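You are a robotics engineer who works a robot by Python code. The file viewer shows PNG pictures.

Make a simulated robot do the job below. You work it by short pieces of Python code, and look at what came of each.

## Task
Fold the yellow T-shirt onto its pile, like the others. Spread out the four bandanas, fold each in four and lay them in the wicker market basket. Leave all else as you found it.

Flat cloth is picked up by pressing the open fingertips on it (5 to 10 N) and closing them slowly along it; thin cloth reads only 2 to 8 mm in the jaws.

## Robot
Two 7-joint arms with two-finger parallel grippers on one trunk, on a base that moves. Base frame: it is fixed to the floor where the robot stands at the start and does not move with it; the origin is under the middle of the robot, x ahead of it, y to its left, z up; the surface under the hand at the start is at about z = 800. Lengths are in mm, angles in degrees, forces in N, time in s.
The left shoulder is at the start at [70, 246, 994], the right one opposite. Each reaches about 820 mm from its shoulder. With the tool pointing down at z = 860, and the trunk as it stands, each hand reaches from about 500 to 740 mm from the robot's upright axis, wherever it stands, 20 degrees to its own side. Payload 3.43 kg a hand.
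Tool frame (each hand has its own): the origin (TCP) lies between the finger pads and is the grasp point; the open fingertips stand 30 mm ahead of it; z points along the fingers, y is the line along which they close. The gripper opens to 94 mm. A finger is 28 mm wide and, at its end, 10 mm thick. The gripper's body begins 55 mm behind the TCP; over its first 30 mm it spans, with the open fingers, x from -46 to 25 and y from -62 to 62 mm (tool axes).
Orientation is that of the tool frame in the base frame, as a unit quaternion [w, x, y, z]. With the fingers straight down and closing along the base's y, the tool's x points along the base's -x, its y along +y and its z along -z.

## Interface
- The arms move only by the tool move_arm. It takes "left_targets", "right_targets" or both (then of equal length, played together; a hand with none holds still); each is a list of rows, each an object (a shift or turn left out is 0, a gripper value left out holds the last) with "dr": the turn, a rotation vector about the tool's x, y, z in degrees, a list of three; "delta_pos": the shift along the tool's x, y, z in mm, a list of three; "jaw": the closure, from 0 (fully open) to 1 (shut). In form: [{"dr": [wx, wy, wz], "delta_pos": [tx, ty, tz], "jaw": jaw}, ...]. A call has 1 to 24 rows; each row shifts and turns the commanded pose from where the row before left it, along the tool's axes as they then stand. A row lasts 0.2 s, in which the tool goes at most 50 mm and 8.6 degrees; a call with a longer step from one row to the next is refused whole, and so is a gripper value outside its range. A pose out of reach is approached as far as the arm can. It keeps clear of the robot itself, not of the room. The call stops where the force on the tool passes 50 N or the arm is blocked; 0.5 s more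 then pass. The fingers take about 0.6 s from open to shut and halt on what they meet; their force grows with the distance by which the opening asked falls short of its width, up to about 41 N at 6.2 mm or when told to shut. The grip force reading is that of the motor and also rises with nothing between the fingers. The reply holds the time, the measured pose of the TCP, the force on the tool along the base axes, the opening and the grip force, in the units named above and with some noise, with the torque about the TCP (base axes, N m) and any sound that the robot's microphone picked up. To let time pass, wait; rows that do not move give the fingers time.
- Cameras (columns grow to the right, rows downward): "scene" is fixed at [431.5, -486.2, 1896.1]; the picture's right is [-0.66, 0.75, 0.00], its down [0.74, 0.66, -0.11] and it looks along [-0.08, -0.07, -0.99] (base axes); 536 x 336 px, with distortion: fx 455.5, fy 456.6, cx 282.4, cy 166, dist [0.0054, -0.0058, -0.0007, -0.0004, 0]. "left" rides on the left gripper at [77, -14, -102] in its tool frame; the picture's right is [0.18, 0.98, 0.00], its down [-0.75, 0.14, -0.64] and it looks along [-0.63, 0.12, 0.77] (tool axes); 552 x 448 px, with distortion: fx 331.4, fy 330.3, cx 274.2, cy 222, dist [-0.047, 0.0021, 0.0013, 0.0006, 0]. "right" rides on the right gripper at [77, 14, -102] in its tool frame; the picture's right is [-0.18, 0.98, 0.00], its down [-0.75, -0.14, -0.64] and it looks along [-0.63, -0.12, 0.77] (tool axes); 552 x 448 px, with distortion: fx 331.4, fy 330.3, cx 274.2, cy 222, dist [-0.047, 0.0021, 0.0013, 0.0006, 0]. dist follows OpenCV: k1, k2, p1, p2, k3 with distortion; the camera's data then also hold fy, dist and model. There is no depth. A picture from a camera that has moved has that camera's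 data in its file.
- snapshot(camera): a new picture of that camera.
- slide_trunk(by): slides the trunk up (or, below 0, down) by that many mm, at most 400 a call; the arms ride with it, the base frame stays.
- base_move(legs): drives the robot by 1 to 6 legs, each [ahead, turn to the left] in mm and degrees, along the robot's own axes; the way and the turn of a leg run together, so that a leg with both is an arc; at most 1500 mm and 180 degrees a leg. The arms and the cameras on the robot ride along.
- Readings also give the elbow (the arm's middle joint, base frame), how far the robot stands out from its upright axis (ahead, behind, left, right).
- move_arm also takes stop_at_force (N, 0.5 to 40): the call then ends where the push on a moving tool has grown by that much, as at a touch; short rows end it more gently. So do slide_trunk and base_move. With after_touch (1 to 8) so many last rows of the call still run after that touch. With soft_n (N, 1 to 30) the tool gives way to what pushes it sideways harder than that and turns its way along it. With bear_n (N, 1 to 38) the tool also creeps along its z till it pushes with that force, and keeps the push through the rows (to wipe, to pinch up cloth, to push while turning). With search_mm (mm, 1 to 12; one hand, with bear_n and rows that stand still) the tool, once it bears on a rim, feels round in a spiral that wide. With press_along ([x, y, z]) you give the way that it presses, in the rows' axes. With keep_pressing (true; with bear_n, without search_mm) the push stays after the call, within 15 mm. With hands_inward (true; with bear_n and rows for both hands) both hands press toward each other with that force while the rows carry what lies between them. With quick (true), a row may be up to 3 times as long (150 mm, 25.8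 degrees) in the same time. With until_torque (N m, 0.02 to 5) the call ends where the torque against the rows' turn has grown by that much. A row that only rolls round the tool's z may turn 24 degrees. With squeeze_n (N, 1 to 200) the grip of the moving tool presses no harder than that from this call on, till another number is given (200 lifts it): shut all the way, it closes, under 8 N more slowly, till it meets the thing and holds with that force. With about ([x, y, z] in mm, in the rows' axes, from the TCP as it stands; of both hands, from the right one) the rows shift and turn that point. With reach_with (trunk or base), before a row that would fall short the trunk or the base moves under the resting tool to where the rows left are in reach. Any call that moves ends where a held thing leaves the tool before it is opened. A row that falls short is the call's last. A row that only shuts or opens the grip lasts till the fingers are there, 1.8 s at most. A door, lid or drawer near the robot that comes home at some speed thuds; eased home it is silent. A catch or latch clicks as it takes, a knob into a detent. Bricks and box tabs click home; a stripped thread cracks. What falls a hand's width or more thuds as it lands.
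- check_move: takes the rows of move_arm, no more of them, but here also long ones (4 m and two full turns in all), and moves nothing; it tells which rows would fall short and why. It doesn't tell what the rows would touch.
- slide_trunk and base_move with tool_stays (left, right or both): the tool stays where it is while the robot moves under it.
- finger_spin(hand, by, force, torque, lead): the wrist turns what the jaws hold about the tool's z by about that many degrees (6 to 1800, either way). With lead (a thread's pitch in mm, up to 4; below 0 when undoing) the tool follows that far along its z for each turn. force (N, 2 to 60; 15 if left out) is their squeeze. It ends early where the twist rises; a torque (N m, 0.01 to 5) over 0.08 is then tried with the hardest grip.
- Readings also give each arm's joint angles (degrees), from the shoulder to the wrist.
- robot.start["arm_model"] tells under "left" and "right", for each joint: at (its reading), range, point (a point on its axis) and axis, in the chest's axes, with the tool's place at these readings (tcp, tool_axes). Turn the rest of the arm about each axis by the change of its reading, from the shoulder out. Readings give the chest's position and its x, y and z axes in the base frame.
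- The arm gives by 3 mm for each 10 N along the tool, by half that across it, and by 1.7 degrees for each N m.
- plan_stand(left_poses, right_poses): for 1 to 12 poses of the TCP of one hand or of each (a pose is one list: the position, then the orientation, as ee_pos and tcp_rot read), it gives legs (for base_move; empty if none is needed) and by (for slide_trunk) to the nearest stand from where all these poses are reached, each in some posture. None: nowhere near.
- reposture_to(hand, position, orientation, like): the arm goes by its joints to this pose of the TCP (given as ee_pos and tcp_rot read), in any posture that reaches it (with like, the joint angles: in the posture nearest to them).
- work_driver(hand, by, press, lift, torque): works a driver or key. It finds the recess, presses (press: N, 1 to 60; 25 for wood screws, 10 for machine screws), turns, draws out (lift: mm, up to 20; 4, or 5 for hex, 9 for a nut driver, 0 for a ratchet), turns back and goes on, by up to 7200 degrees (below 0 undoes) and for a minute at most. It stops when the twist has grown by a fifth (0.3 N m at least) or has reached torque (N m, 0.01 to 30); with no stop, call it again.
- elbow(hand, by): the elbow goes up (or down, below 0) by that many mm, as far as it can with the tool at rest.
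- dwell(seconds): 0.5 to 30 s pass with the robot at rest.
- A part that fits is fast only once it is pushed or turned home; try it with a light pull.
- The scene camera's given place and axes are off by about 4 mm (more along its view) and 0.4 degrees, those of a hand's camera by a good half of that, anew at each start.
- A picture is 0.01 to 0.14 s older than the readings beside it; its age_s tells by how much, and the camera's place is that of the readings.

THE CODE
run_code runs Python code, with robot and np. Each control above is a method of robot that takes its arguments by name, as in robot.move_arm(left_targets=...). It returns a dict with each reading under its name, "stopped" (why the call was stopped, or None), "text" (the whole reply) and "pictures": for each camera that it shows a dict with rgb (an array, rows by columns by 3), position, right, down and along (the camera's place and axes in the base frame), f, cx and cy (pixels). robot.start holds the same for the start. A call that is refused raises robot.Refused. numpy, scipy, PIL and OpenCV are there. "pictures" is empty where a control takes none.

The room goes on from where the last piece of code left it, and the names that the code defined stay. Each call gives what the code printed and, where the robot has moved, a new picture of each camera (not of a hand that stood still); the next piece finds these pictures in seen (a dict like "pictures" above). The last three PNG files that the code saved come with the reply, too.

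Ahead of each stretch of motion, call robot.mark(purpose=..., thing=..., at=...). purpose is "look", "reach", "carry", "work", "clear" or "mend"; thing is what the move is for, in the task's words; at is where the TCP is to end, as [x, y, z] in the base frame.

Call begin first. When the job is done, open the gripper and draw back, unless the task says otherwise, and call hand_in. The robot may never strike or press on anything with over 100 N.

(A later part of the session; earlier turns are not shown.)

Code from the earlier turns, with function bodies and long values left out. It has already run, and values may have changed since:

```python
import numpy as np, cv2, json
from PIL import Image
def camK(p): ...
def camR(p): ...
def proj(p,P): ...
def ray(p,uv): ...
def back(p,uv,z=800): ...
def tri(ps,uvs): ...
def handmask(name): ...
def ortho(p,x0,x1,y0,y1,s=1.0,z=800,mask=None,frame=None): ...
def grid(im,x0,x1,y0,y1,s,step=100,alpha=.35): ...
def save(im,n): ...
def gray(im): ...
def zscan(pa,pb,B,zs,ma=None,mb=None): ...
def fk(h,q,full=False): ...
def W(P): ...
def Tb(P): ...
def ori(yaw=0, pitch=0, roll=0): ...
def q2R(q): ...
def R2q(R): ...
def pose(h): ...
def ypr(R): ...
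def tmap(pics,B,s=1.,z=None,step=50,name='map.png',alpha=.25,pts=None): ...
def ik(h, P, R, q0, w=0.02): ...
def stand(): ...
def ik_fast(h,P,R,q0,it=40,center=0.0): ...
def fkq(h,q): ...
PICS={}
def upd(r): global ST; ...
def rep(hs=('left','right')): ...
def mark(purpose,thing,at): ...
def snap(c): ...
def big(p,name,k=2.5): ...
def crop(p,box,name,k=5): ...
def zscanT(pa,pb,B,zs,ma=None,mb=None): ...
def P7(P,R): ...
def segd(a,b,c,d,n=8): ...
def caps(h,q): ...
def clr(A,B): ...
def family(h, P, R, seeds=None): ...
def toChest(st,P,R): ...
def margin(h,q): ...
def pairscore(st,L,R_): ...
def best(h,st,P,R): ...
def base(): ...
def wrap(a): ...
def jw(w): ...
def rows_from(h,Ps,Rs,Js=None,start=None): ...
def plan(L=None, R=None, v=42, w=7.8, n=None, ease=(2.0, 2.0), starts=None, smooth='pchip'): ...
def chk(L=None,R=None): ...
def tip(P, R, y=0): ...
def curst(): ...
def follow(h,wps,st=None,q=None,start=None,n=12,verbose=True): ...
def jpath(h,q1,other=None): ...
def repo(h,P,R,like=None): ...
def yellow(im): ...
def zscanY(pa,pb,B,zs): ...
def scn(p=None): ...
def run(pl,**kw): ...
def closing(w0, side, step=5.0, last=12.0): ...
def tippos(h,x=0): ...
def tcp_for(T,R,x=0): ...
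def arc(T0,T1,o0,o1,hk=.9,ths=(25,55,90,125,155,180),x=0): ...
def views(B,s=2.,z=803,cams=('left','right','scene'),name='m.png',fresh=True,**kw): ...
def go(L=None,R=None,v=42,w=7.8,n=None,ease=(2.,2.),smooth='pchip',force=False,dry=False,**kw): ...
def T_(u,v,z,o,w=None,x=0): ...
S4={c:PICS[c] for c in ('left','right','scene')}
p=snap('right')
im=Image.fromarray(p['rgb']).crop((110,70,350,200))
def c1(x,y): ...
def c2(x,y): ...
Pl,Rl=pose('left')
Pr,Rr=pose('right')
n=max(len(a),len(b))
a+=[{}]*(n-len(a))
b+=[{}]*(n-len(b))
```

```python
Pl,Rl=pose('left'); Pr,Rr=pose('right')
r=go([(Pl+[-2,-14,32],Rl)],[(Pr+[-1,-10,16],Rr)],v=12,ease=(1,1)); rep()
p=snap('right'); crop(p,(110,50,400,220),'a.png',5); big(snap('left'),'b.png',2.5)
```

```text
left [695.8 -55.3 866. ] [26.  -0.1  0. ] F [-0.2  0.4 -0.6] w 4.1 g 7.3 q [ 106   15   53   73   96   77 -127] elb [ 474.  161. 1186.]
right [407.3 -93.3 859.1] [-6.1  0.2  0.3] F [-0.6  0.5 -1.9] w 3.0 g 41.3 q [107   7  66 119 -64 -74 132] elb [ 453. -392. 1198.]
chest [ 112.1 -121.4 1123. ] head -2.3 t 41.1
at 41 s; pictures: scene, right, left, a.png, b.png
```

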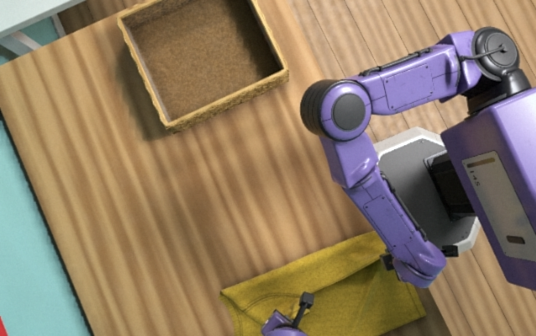

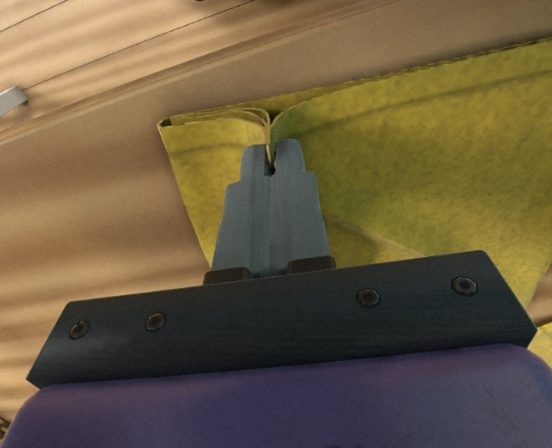

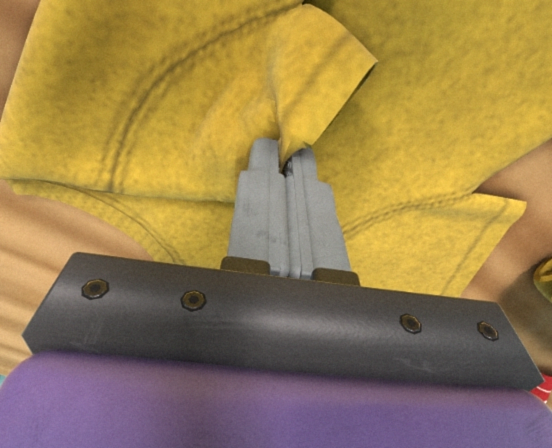

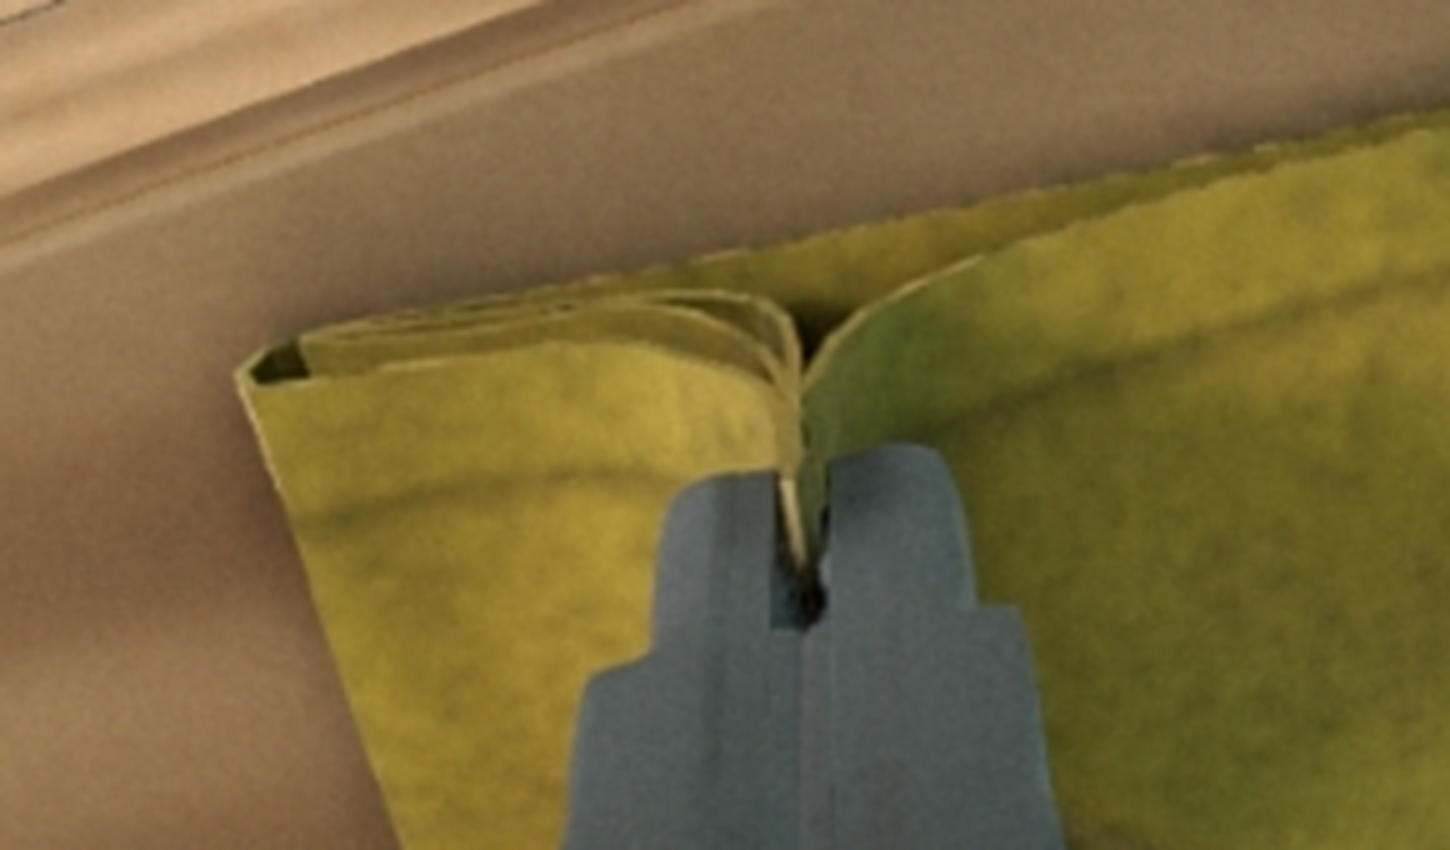

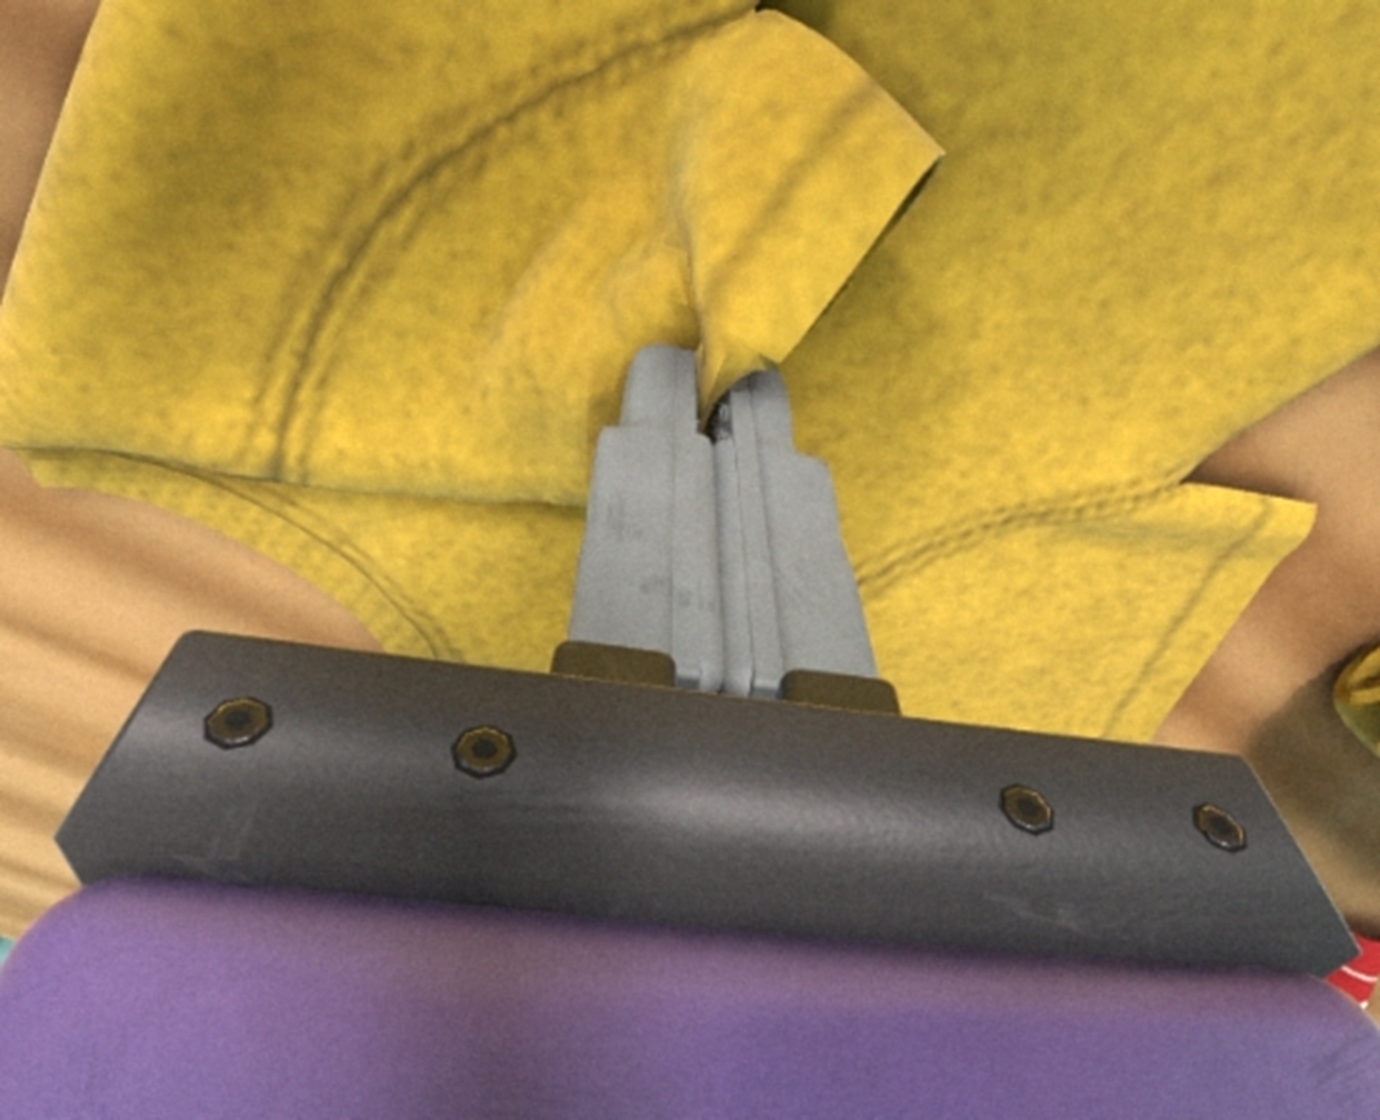

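```python
views((340,880,-250,200),1.3)
print(Tb(back(PICS['left'],[(1182/2.5,483/2.5),(1313/2.5,507/2.5)],803)).round(1))
crop(PICS['scene'],(200,210,440,336),'a.png',6)
```

```text
[[652.4  62.8 803. ]
 [635.9  97.  803. ]]
at 41 s; pictures: m.png, a.png
```

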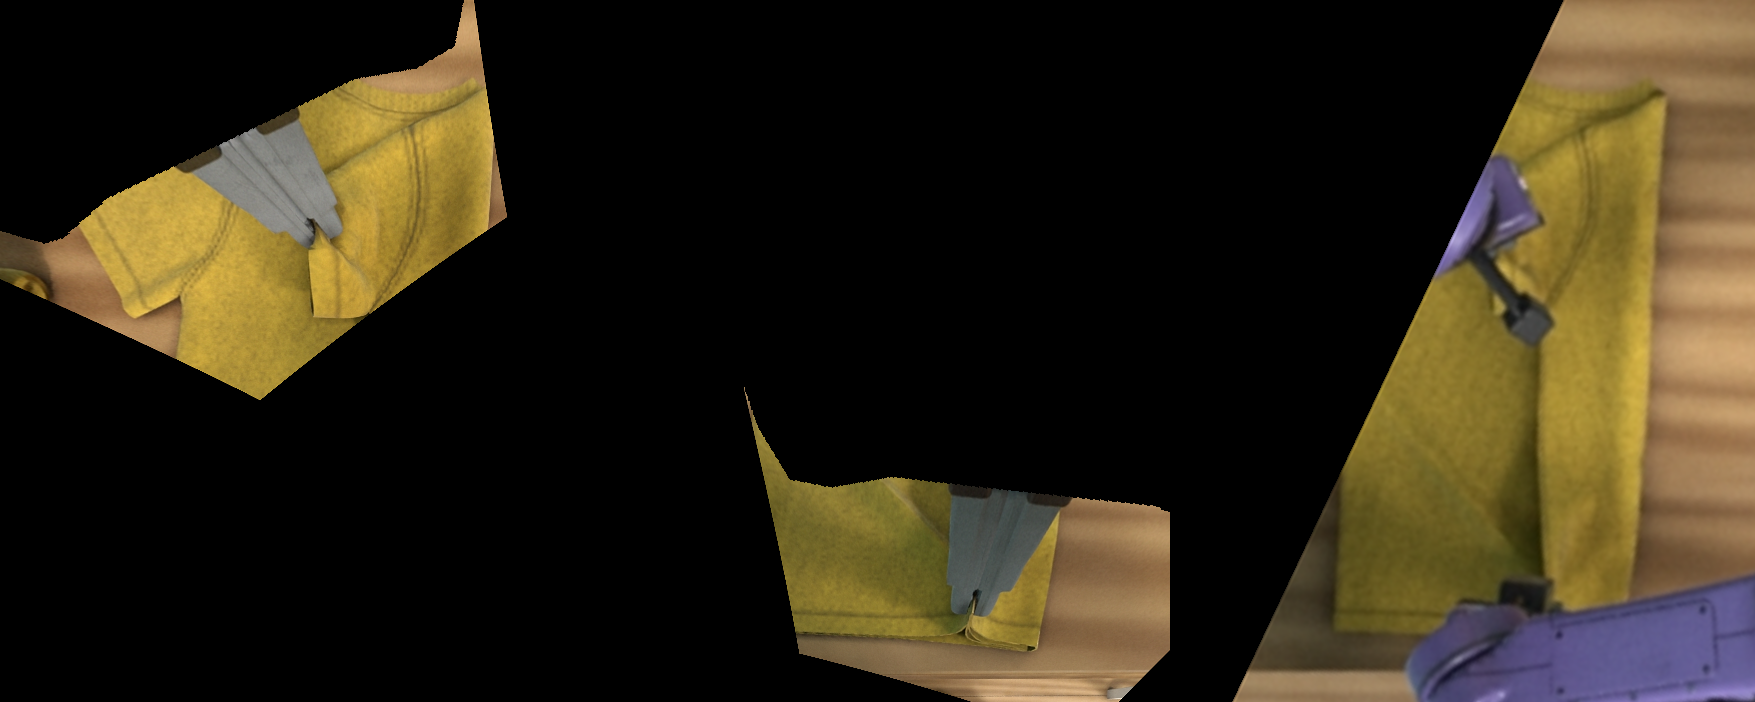

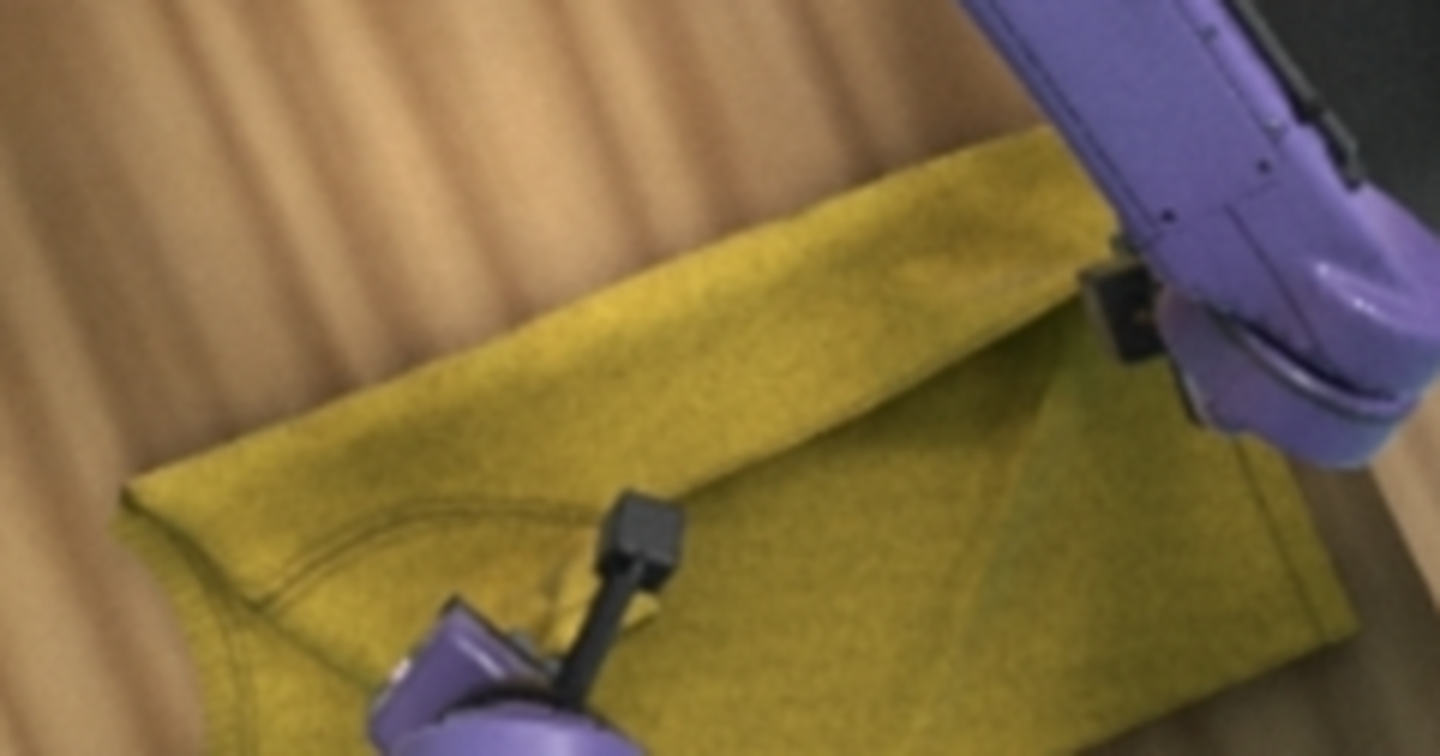

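```python
r=run({'right':[{'jaw':jw(20),'delta_pos':[0,2,0]},{},{}]}); rep(('right',))
p=snap('right'); crop(p,(110,50,400,220),'a.png',5)
```

```text
['left_mean force: [-0.1, 0.31, -0.6]', 'right_mean force: [-0.21, -0.09, -0.93]']
right [407.6 -91.3 858.7] [-6.1  0.2  0.2] F [-0.1 -0.2 -1.2] w 20.0 g 0.1 q [107   7  66 119 -64 -74 131] elb [ 452. -390. 1197.]
chest [ 112.2 -121.2 1123. ] head -2.3 t 42.0
at 42 s; pictures: scene, right, a.png
```

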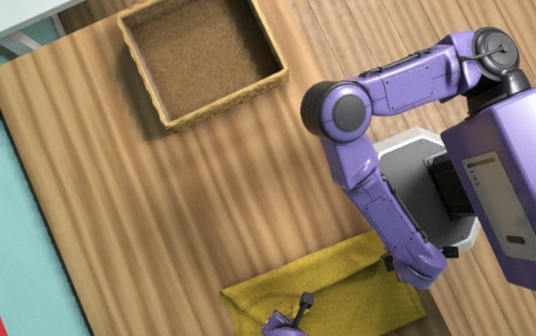

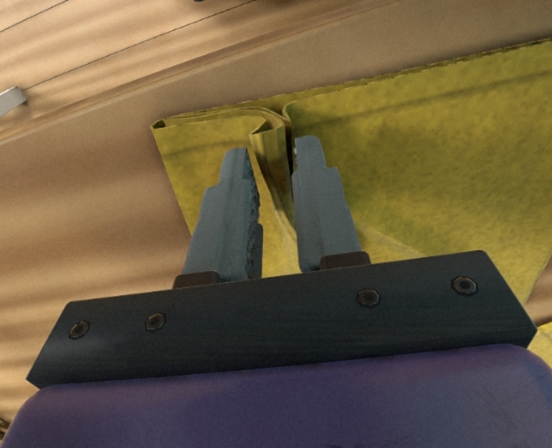

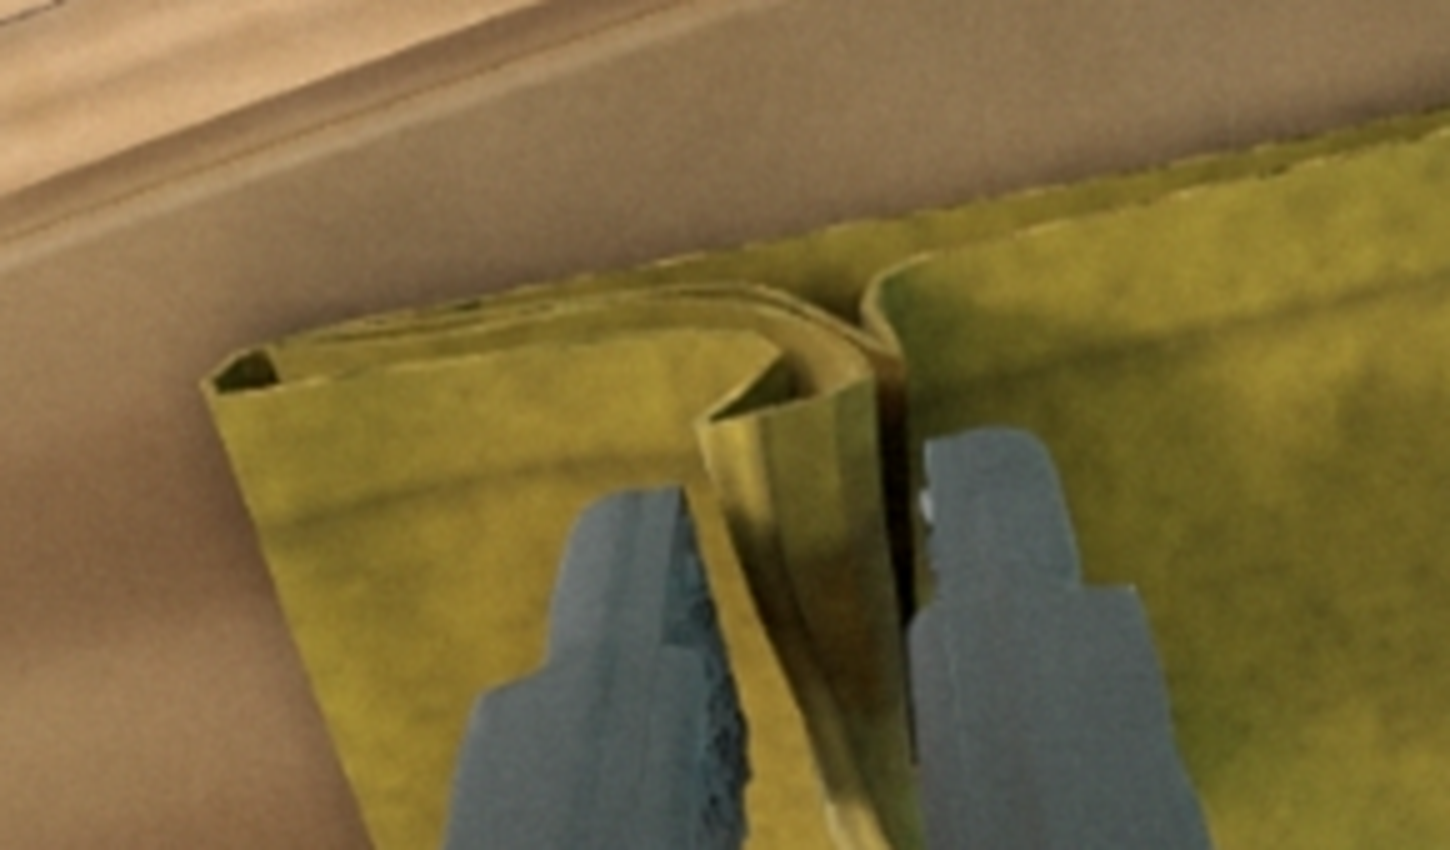

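```python
r=run({'right':[{'delta_pos':[1,-3,2]},{'delta_pos':[0,-2,6]},{'jaw':jw(14),'delta_pos':[0,-2,0]},{'jaw':1},{},{}]}); rep(('right',))
Pl,Rl=pose('left'); Pr,Rr=pose('right')
r=go([(Pl+[-2,-20,20],Rl)],[(Pr+[-1,-12,14],Rr)],v=12,ease=(1,1)); rep()
p=snap('right'); crop(p,(110,50,400,220),'a.png',5)
```

```text
['left_mean force: [-0.1, 0.31, -0.55]', 'right_mean force: [-0.08, 0.42, -0.44]']
right [406.4 -98.8 850.9] [-6.1  0.2  0.2] F [ 0.   0.7 -0.5] w 1.9 g 40.9 q [106   8  65 120 -66 -74 132] elb [ 454. -396. 1191.]
chest [ 112.2 -121.3 1124.3] head -2.3 t 43.9
left [693.8 -75.6 886.1] [26.  -0.1  0. ] F [ 0.4  0.3 -0.2] w 4.1 g 7.5 q [ 108   12   54   72   96   79 -126] elb [ 473.  148. 1194.]
right [ 405.2 -110.2  865.6] [-6.1  0.2  0.3] F [ 0.2  0.5 -1.6] w 1.9 g 40.9 q [108  11  66 122 -64 -75 131] elb [ 450. -409. 1203.]
chest [ 112.3 -121.3 1124.3] head -2.3 t 45.3
at 45 s; pictures: scene, right, left, a.png
```

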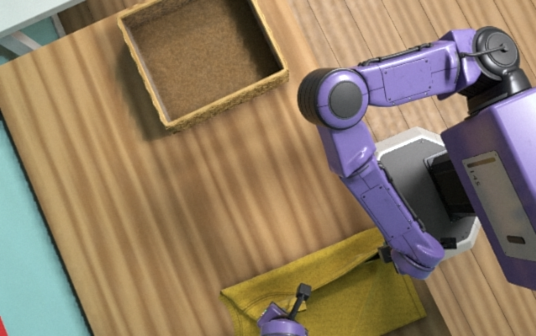

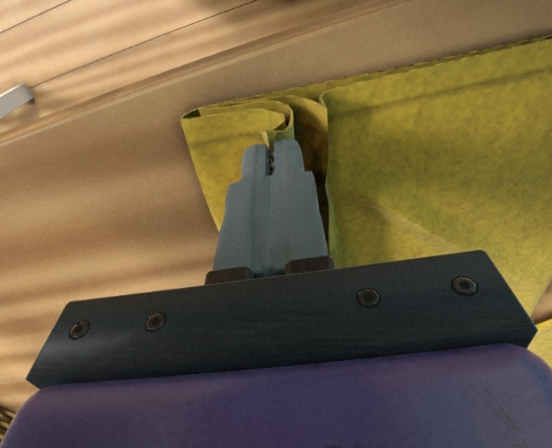

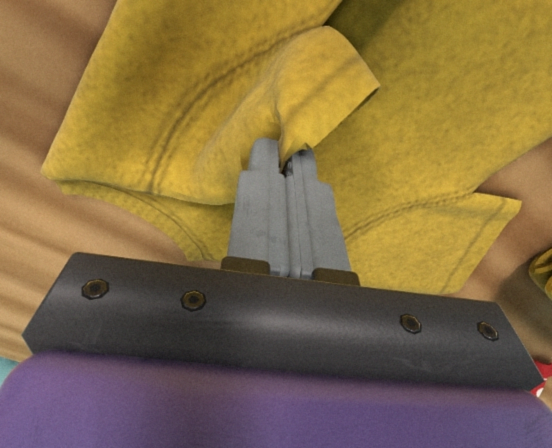

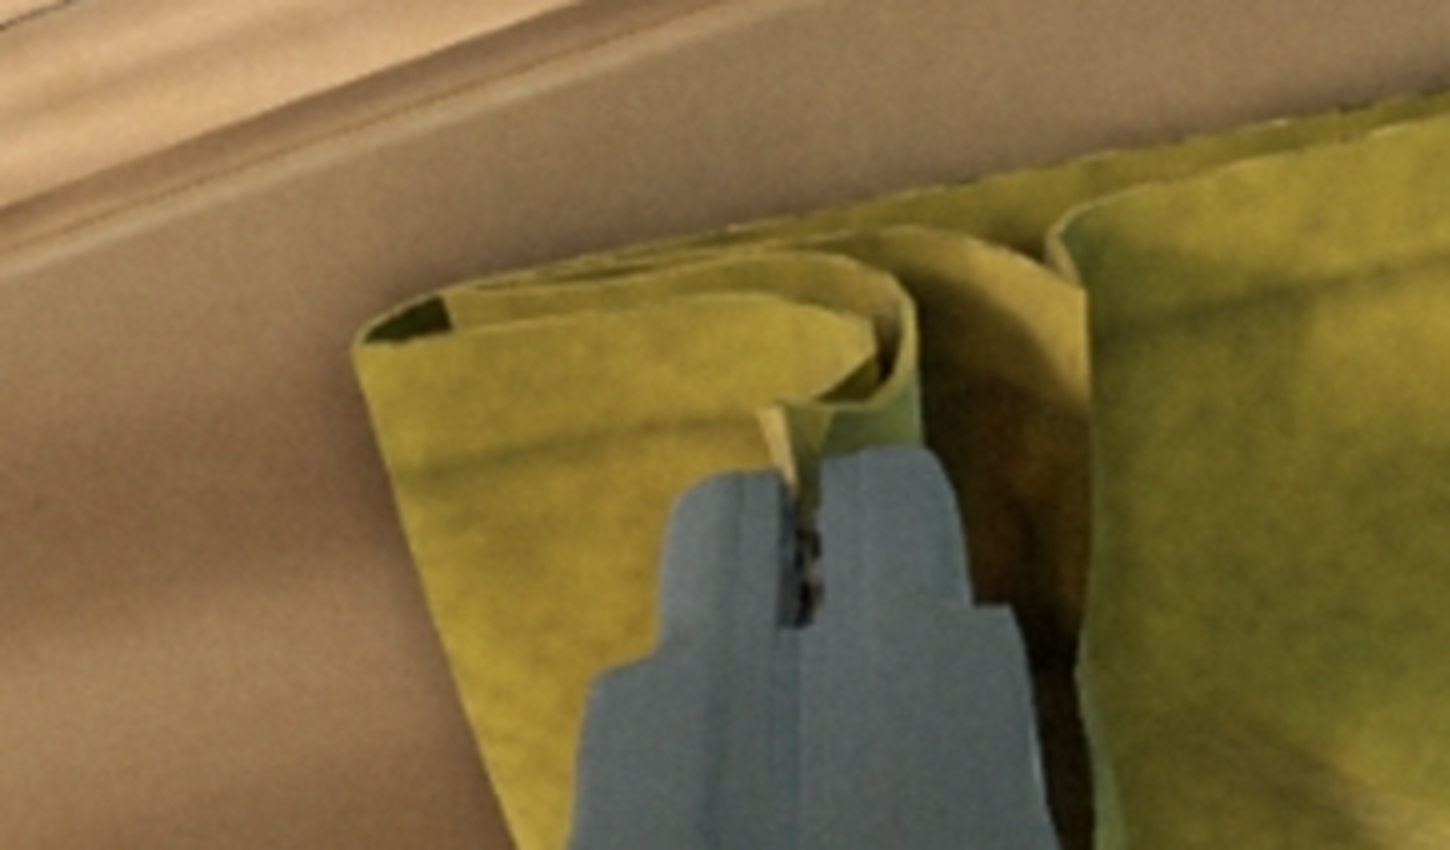

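```python
La=[T_(688,-135,892,(18,0,0)),T_(684,-215,905,(10,0,8))]
Ra=[T_(402,-140,868,(-6,0,0)),T_(398,-192,878,(-5,0,8))]
mark('mend','yellow T-shirt, right flap',La[-1][0])
r=go(La,Ra,v=22); rep()
views((340,880,-300,150),1.3)
p=PICS['right']; crop(p,(150,20,440,220),'a.png',5)
```

```text
left [ 684.5 -219.   935. ] [10.   0.2  8. ] F [ 0.1  0.3 -0.3] w 4.1 g 7.3 q [ 102  -22   52   31   96  105 -156] elb [ 445.  -17. 1161.]
right [ 397.9 -196.5  906.6] [-5.  -0.2  7.9] F [ 0.8  0.7 -1.3] w 1.9 g 40.7 q [112  39  66 140 -67 -74 121] elb [ 394. -540. 1204.]
chest [ 112.2 -121.8 1123.6] head -2.3 t 47.7
at 48 s; pictures: scene, right, left, m.png, a.png
```

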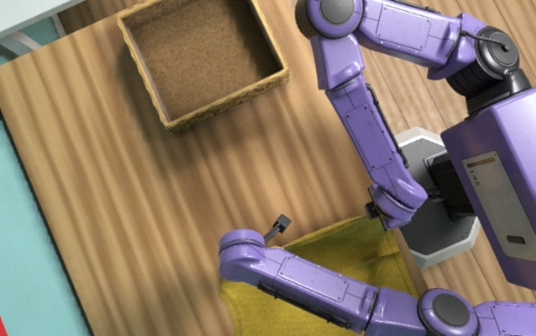

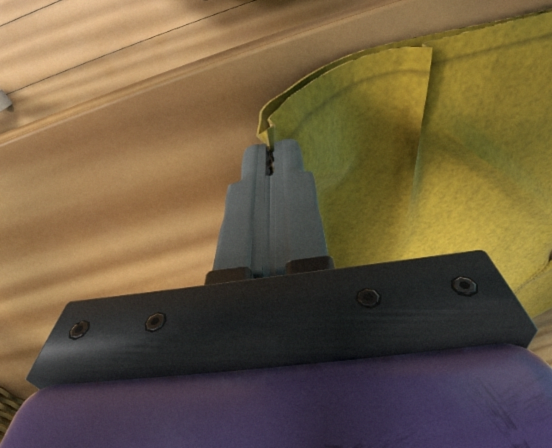

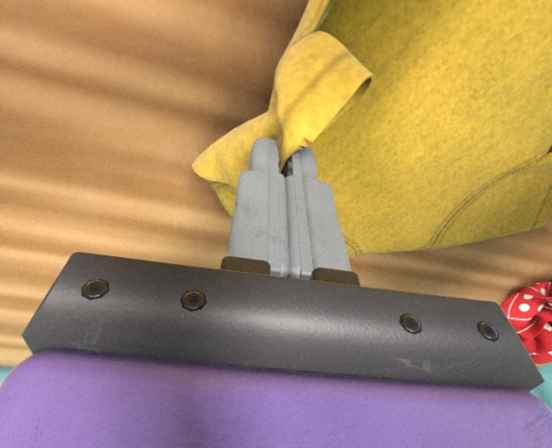

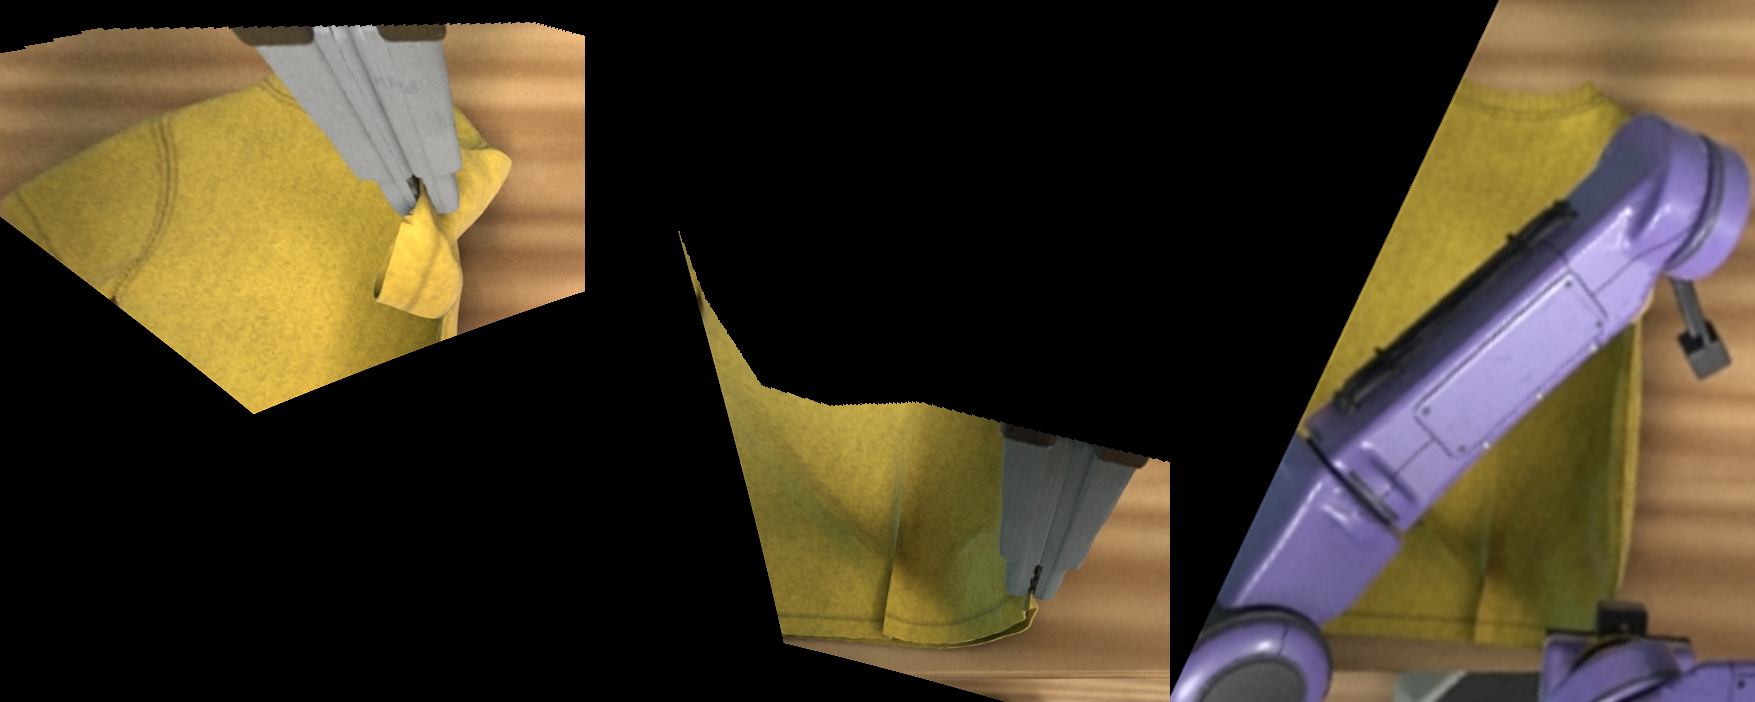

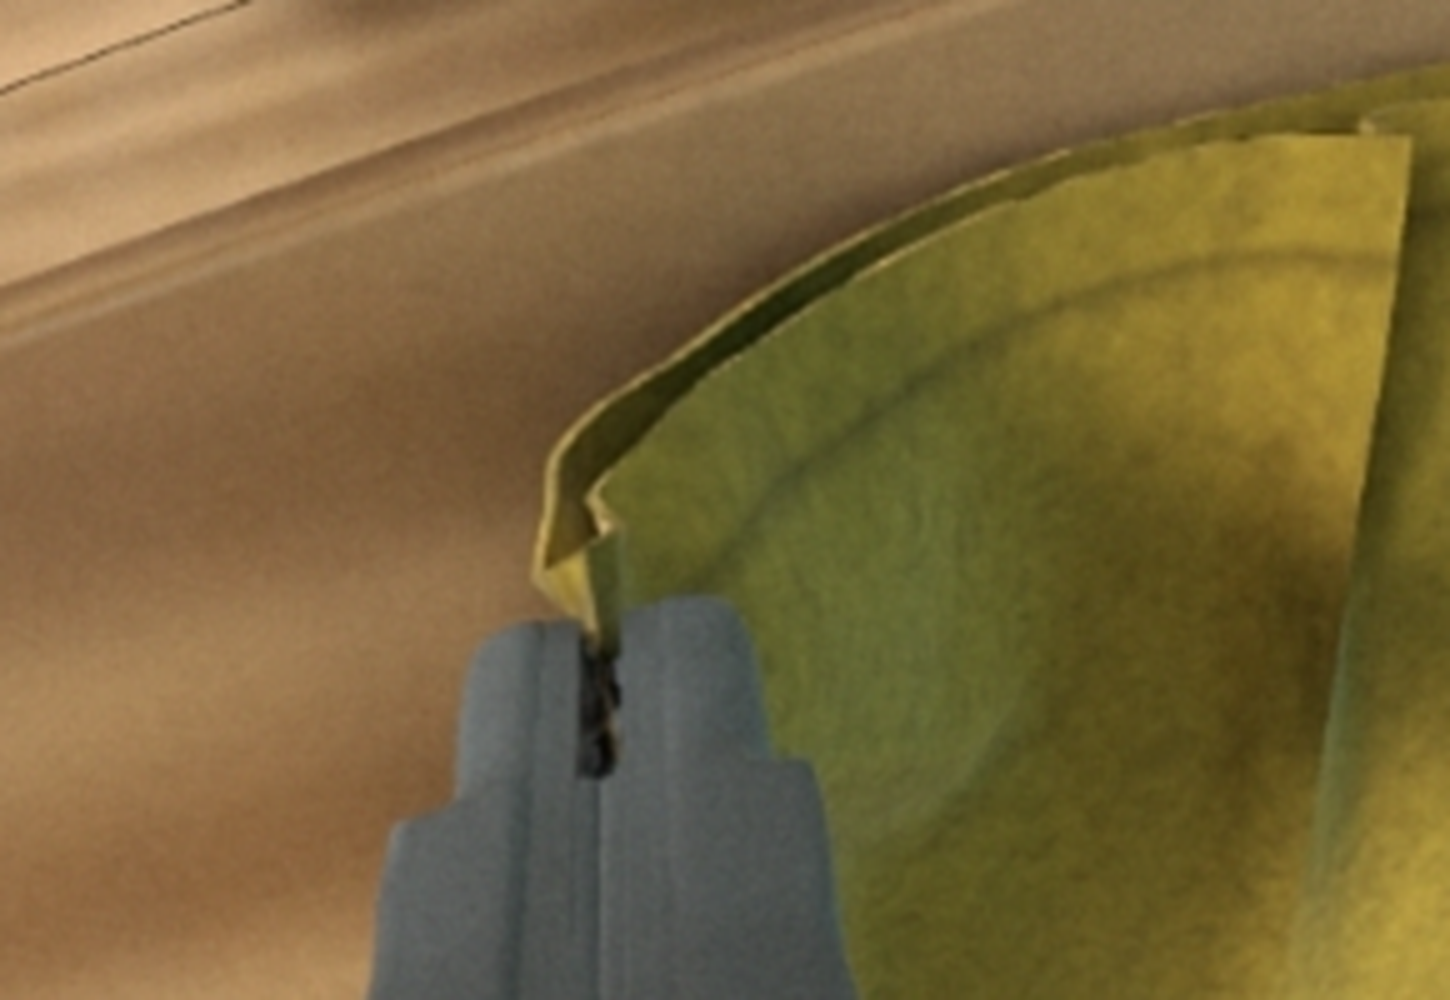

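```python
La=[T_(686,-165,893,(14,0,-8)),T_(690,-112,855,(20,0,-25)),T_(692,-88,814,(24,0,-38))]
Ra=[T_(400,-165,860,(-4,0,-12)),T_(402,-132,838,(-4,0,-30)),T_(403,-120,813,(-4,0,-45))]
r=go(La,Ra,v=22,w=6.5); rep()
views((340,880,-300,150),1.3)
```

```text
left [683.7 -71.1 837.3] [ 23.8  -0.2 -38.1] F [-0.1 -0.3 -0.4] w 3.7 g 7.6 q [  93   39   64   93   96   33 -118] elb [ 442.  272. 1124.]
right [404.8 -98.4 835.4] [ -4.1   0.3 -45. ] F [ 0.1 -2.   1.3] w 1.9 g 41.3 q [  96  -21   60   86  -24 -129  150] elb [ 439. -254. 1139.]
chest [ 112.2 -121.2 1126.4] head -2.3 t 51.6
at 52 s; pictures: scene, right, left, m.png
```

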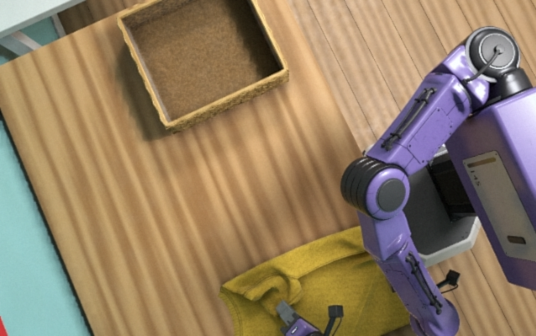

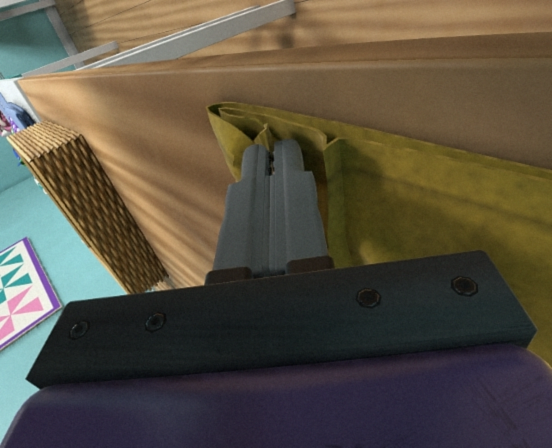

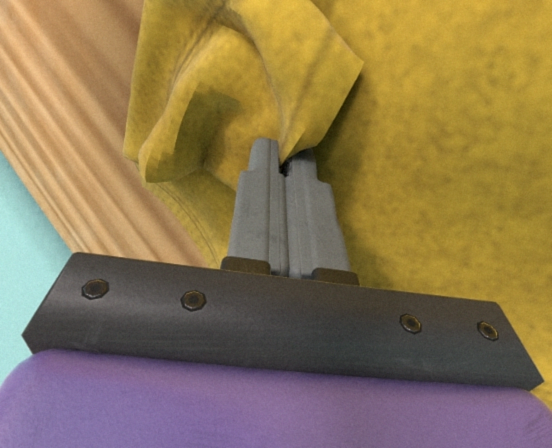

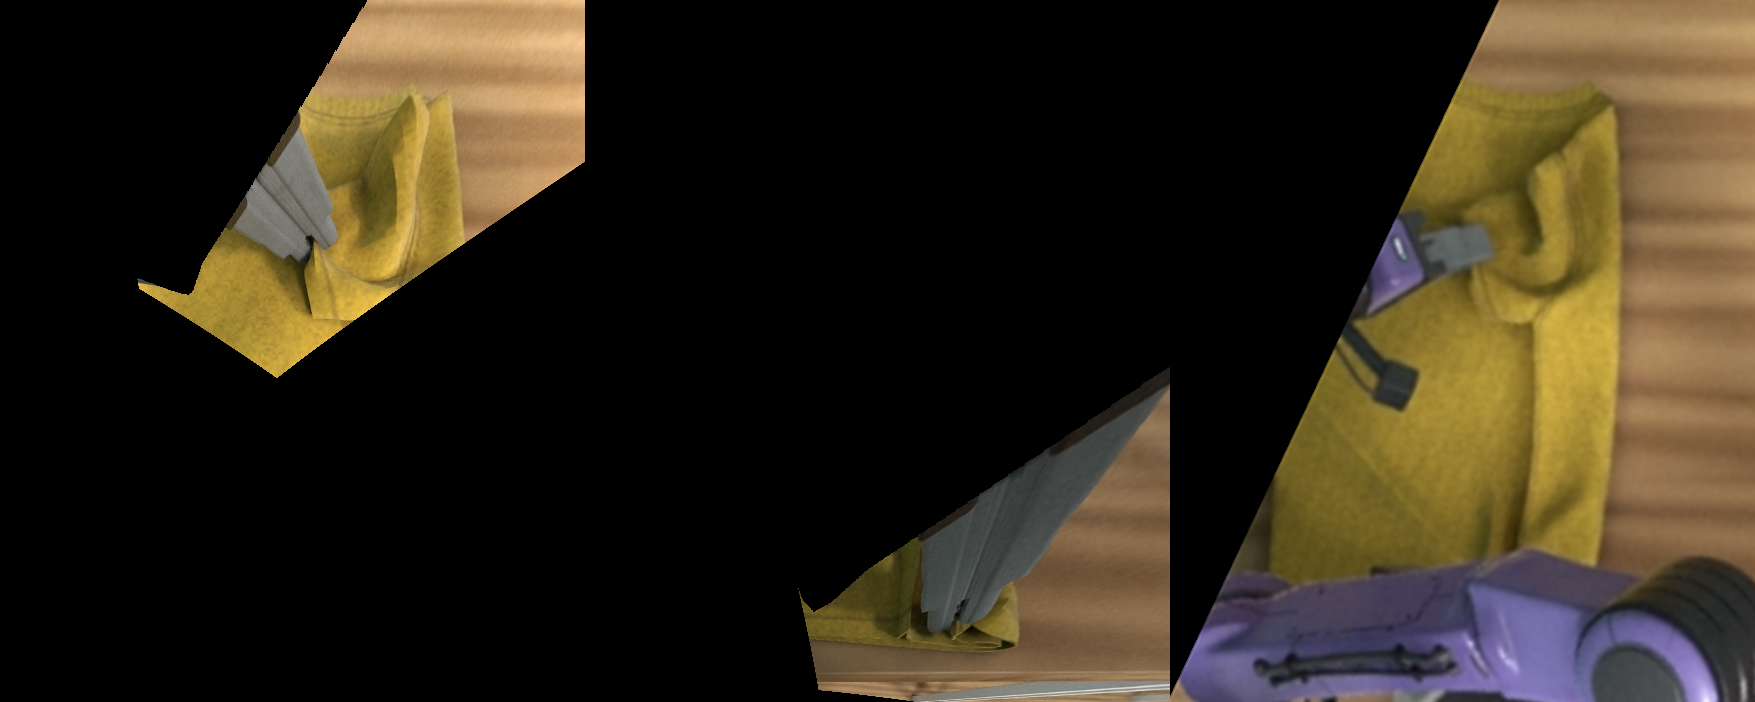

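```python
Pl,Rl=pose('left'); Pr,Rr=pose('right')
r=go([(Pl+[2,26,1],Rl)],[(Pr+[0,5,0],Rr)],v=10,ease=(1,1)); rep()
views((340,880,-300,150),1.3)
```

```text
left [685.3 -45.4 838.2] [ 23.9  -0.3 -38.2] F [ 0.3 -0.9 -0.9] w 4.1 g 7.0 q [  92   43   65   94   98   35 -124] elb [ 430.  289. 1122.]
right [404.4 -93.7 835.4] [ -4.    0.3 -44.9] F [-0.9 -2.3  0.4] w 1.9 g 41.2 q [  96  -22   60   85  -24 -129  149] elb [ 437. -250. 1138.]
chest [ 112.2 -121.2 1126.3] head -2.3 t 53.0
at 54 s; pictures: scene, right, left, m.png
```

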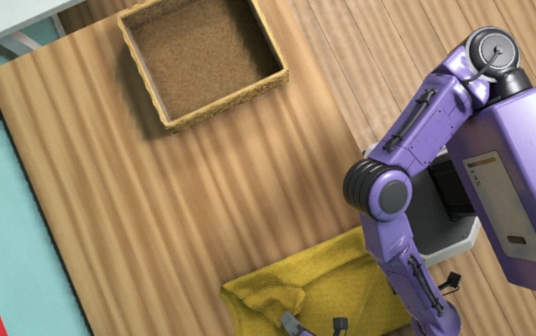

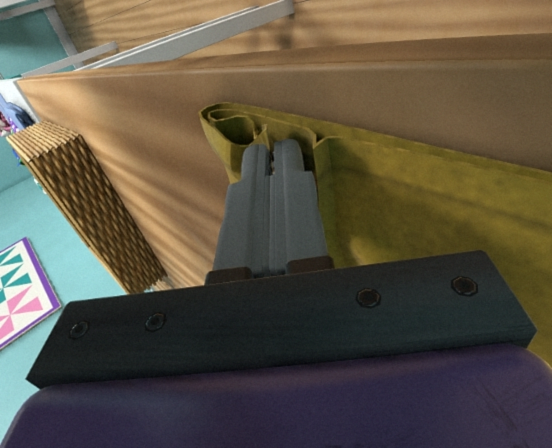

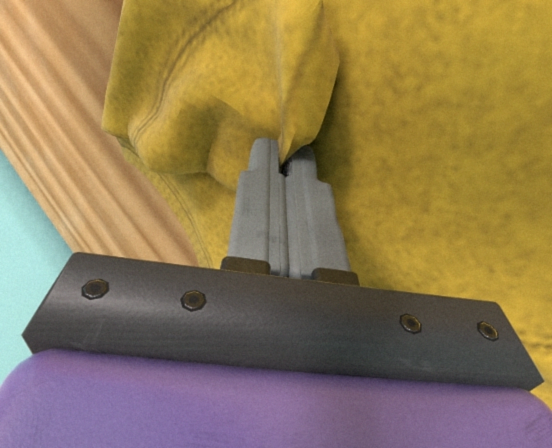

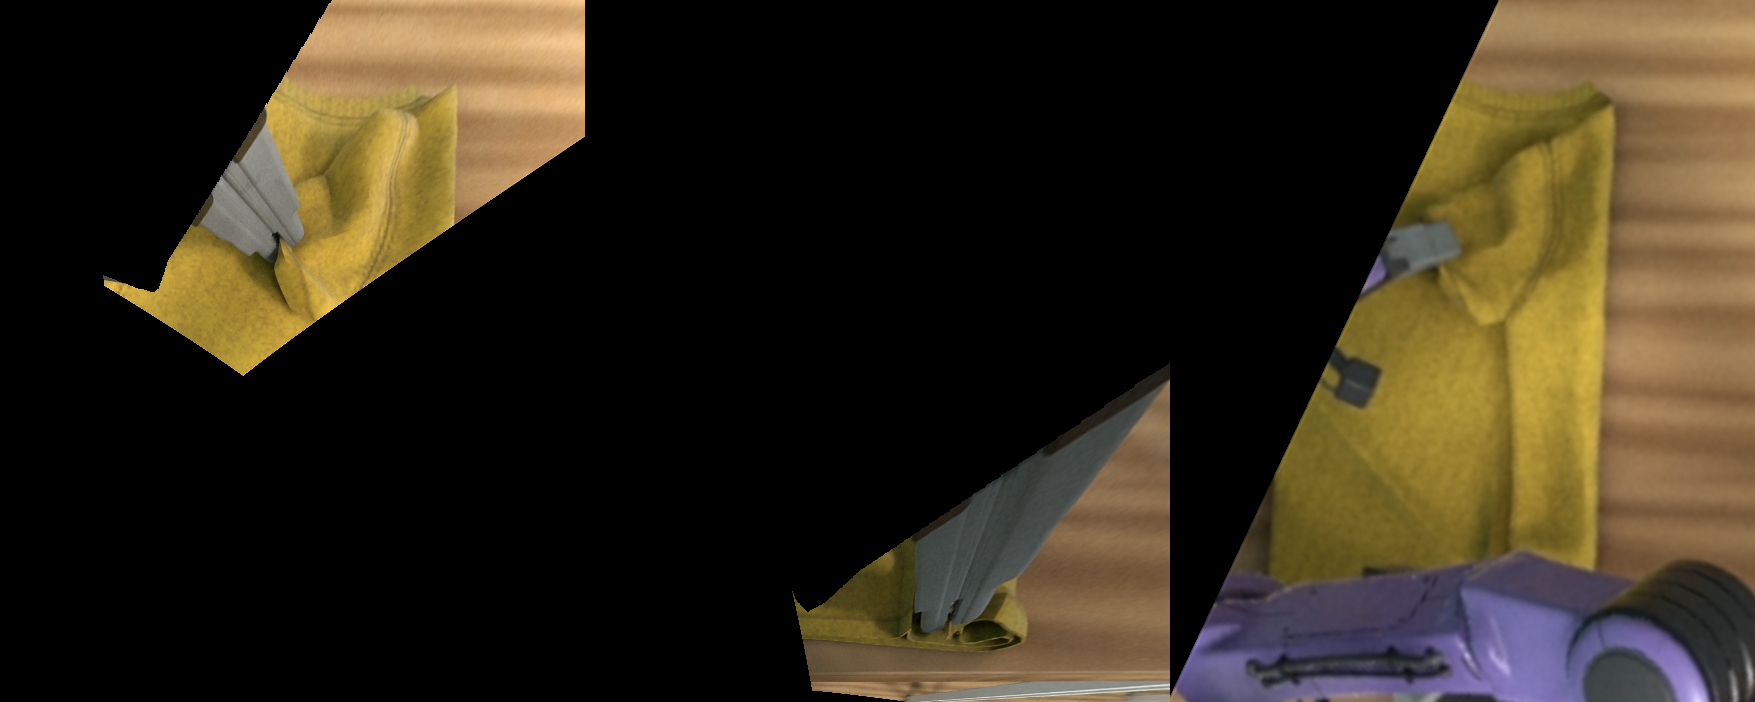

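```python
def release(hs,w=16,up=5.):
    pl={}
    for h in hs:
        P,R=pose(h); d=R.T@np.array([0,0,up])
        pl[h]=[{'jaw':jw(w),'delta_pos':[float(x) for x in d*.6]},{'delta_pos':[float(x) for x in d*.4]}]
    return run(pl)
mark('clear','yellow T-shirt',[690,-10,900])
release(('left','right'))
Pl,Rl=pose('left'); Pr,Rr=pose('right')
La=[(Pl+[-5,14,28],Rl,18),([690,60,915],ori(26,0,-12),26),([684,108,895],ori(27,0,0),26)]
Ra=[(Pr+[0,8,30],ori(-4,0,-35),18),([418,0,900],ori(-4,0,-8),26),([415,58,885],ori(-4,0,6),26)]
follow('right',Ra); go(La,Ra,dry=True)
```

```text
right [404.71050166 -85.18878605 870.        ] [  99  -14   69   94  -30 -125  149] err 0.0 elbow [ 343. -149.   30.]
right [418.   0. 900.] [  90   -9   84   94  -52 -112  142] err 0.2 elbow [ 351. -170.   -2.]
right [415.  58. 885.] [  82  -11   87   92  -69 -100  136] err 0.1 elbow [ 345. -160.  -42.]
9 rows: every row is in reach
at 55 s; pictures: scene, right, left
```

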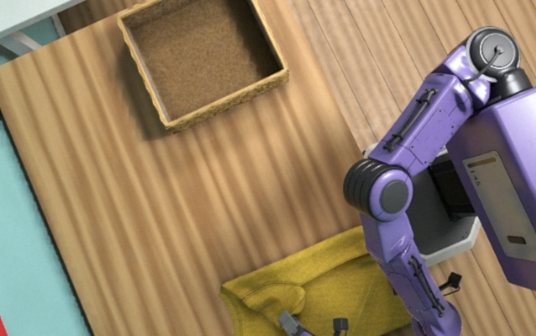

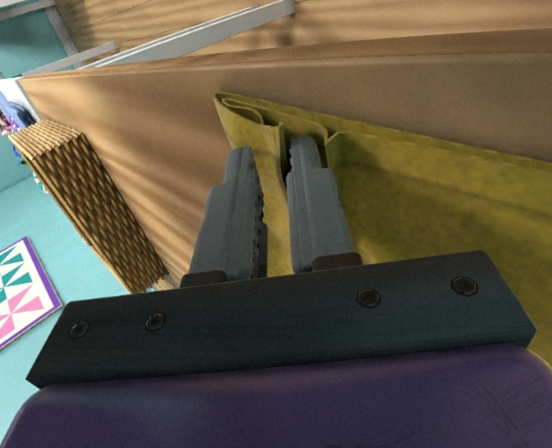

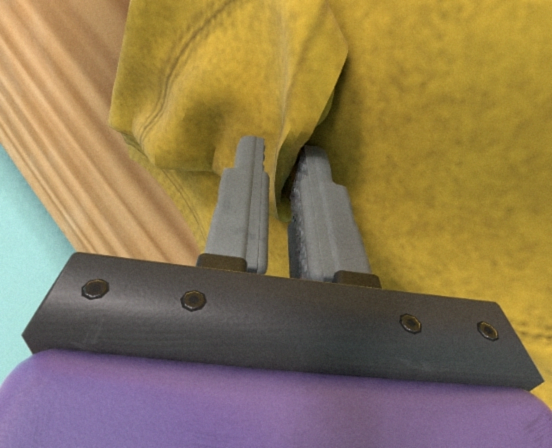

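```python
mark('reach','yellow T-shirt, left sleeve and hem corner',La[-1][0])
r=go(La,Ra,v=35); rep()
views((340,880,-250,200),1.3)
tmap([('left',PICS['left'])],(600,780,0,200),5,z=802,name='a.png',step=20,alpha=.2)
tmap([('right',PICS['right'])],(360,540,-60,140),5,z=802,name='b.png',step=20,alpha=.2)
```

```text
left [683.7 108.8 896.2] [27.2  0.1 -0.2] F [ 0.  -0.3 -0.3] w 27.0 g 0.2 q [ 116   40   47   88   90   79 -137] elb [ 421.  281. 1208.]
right [414.8  58.3 884.9] [-3.8 -0.4  5.8] F [ 0.8 -0.1 -0.6] w 26.3 g 0.0 q [  82  -12   87   92  -68 -101  136] elb [ 450. -295. 1083.]
chest [ 112.2 -121.  1123.6] head -2.3 t 56.8
at 57 s; pictures: scene, right, left, m.png, a.png, b.png
```

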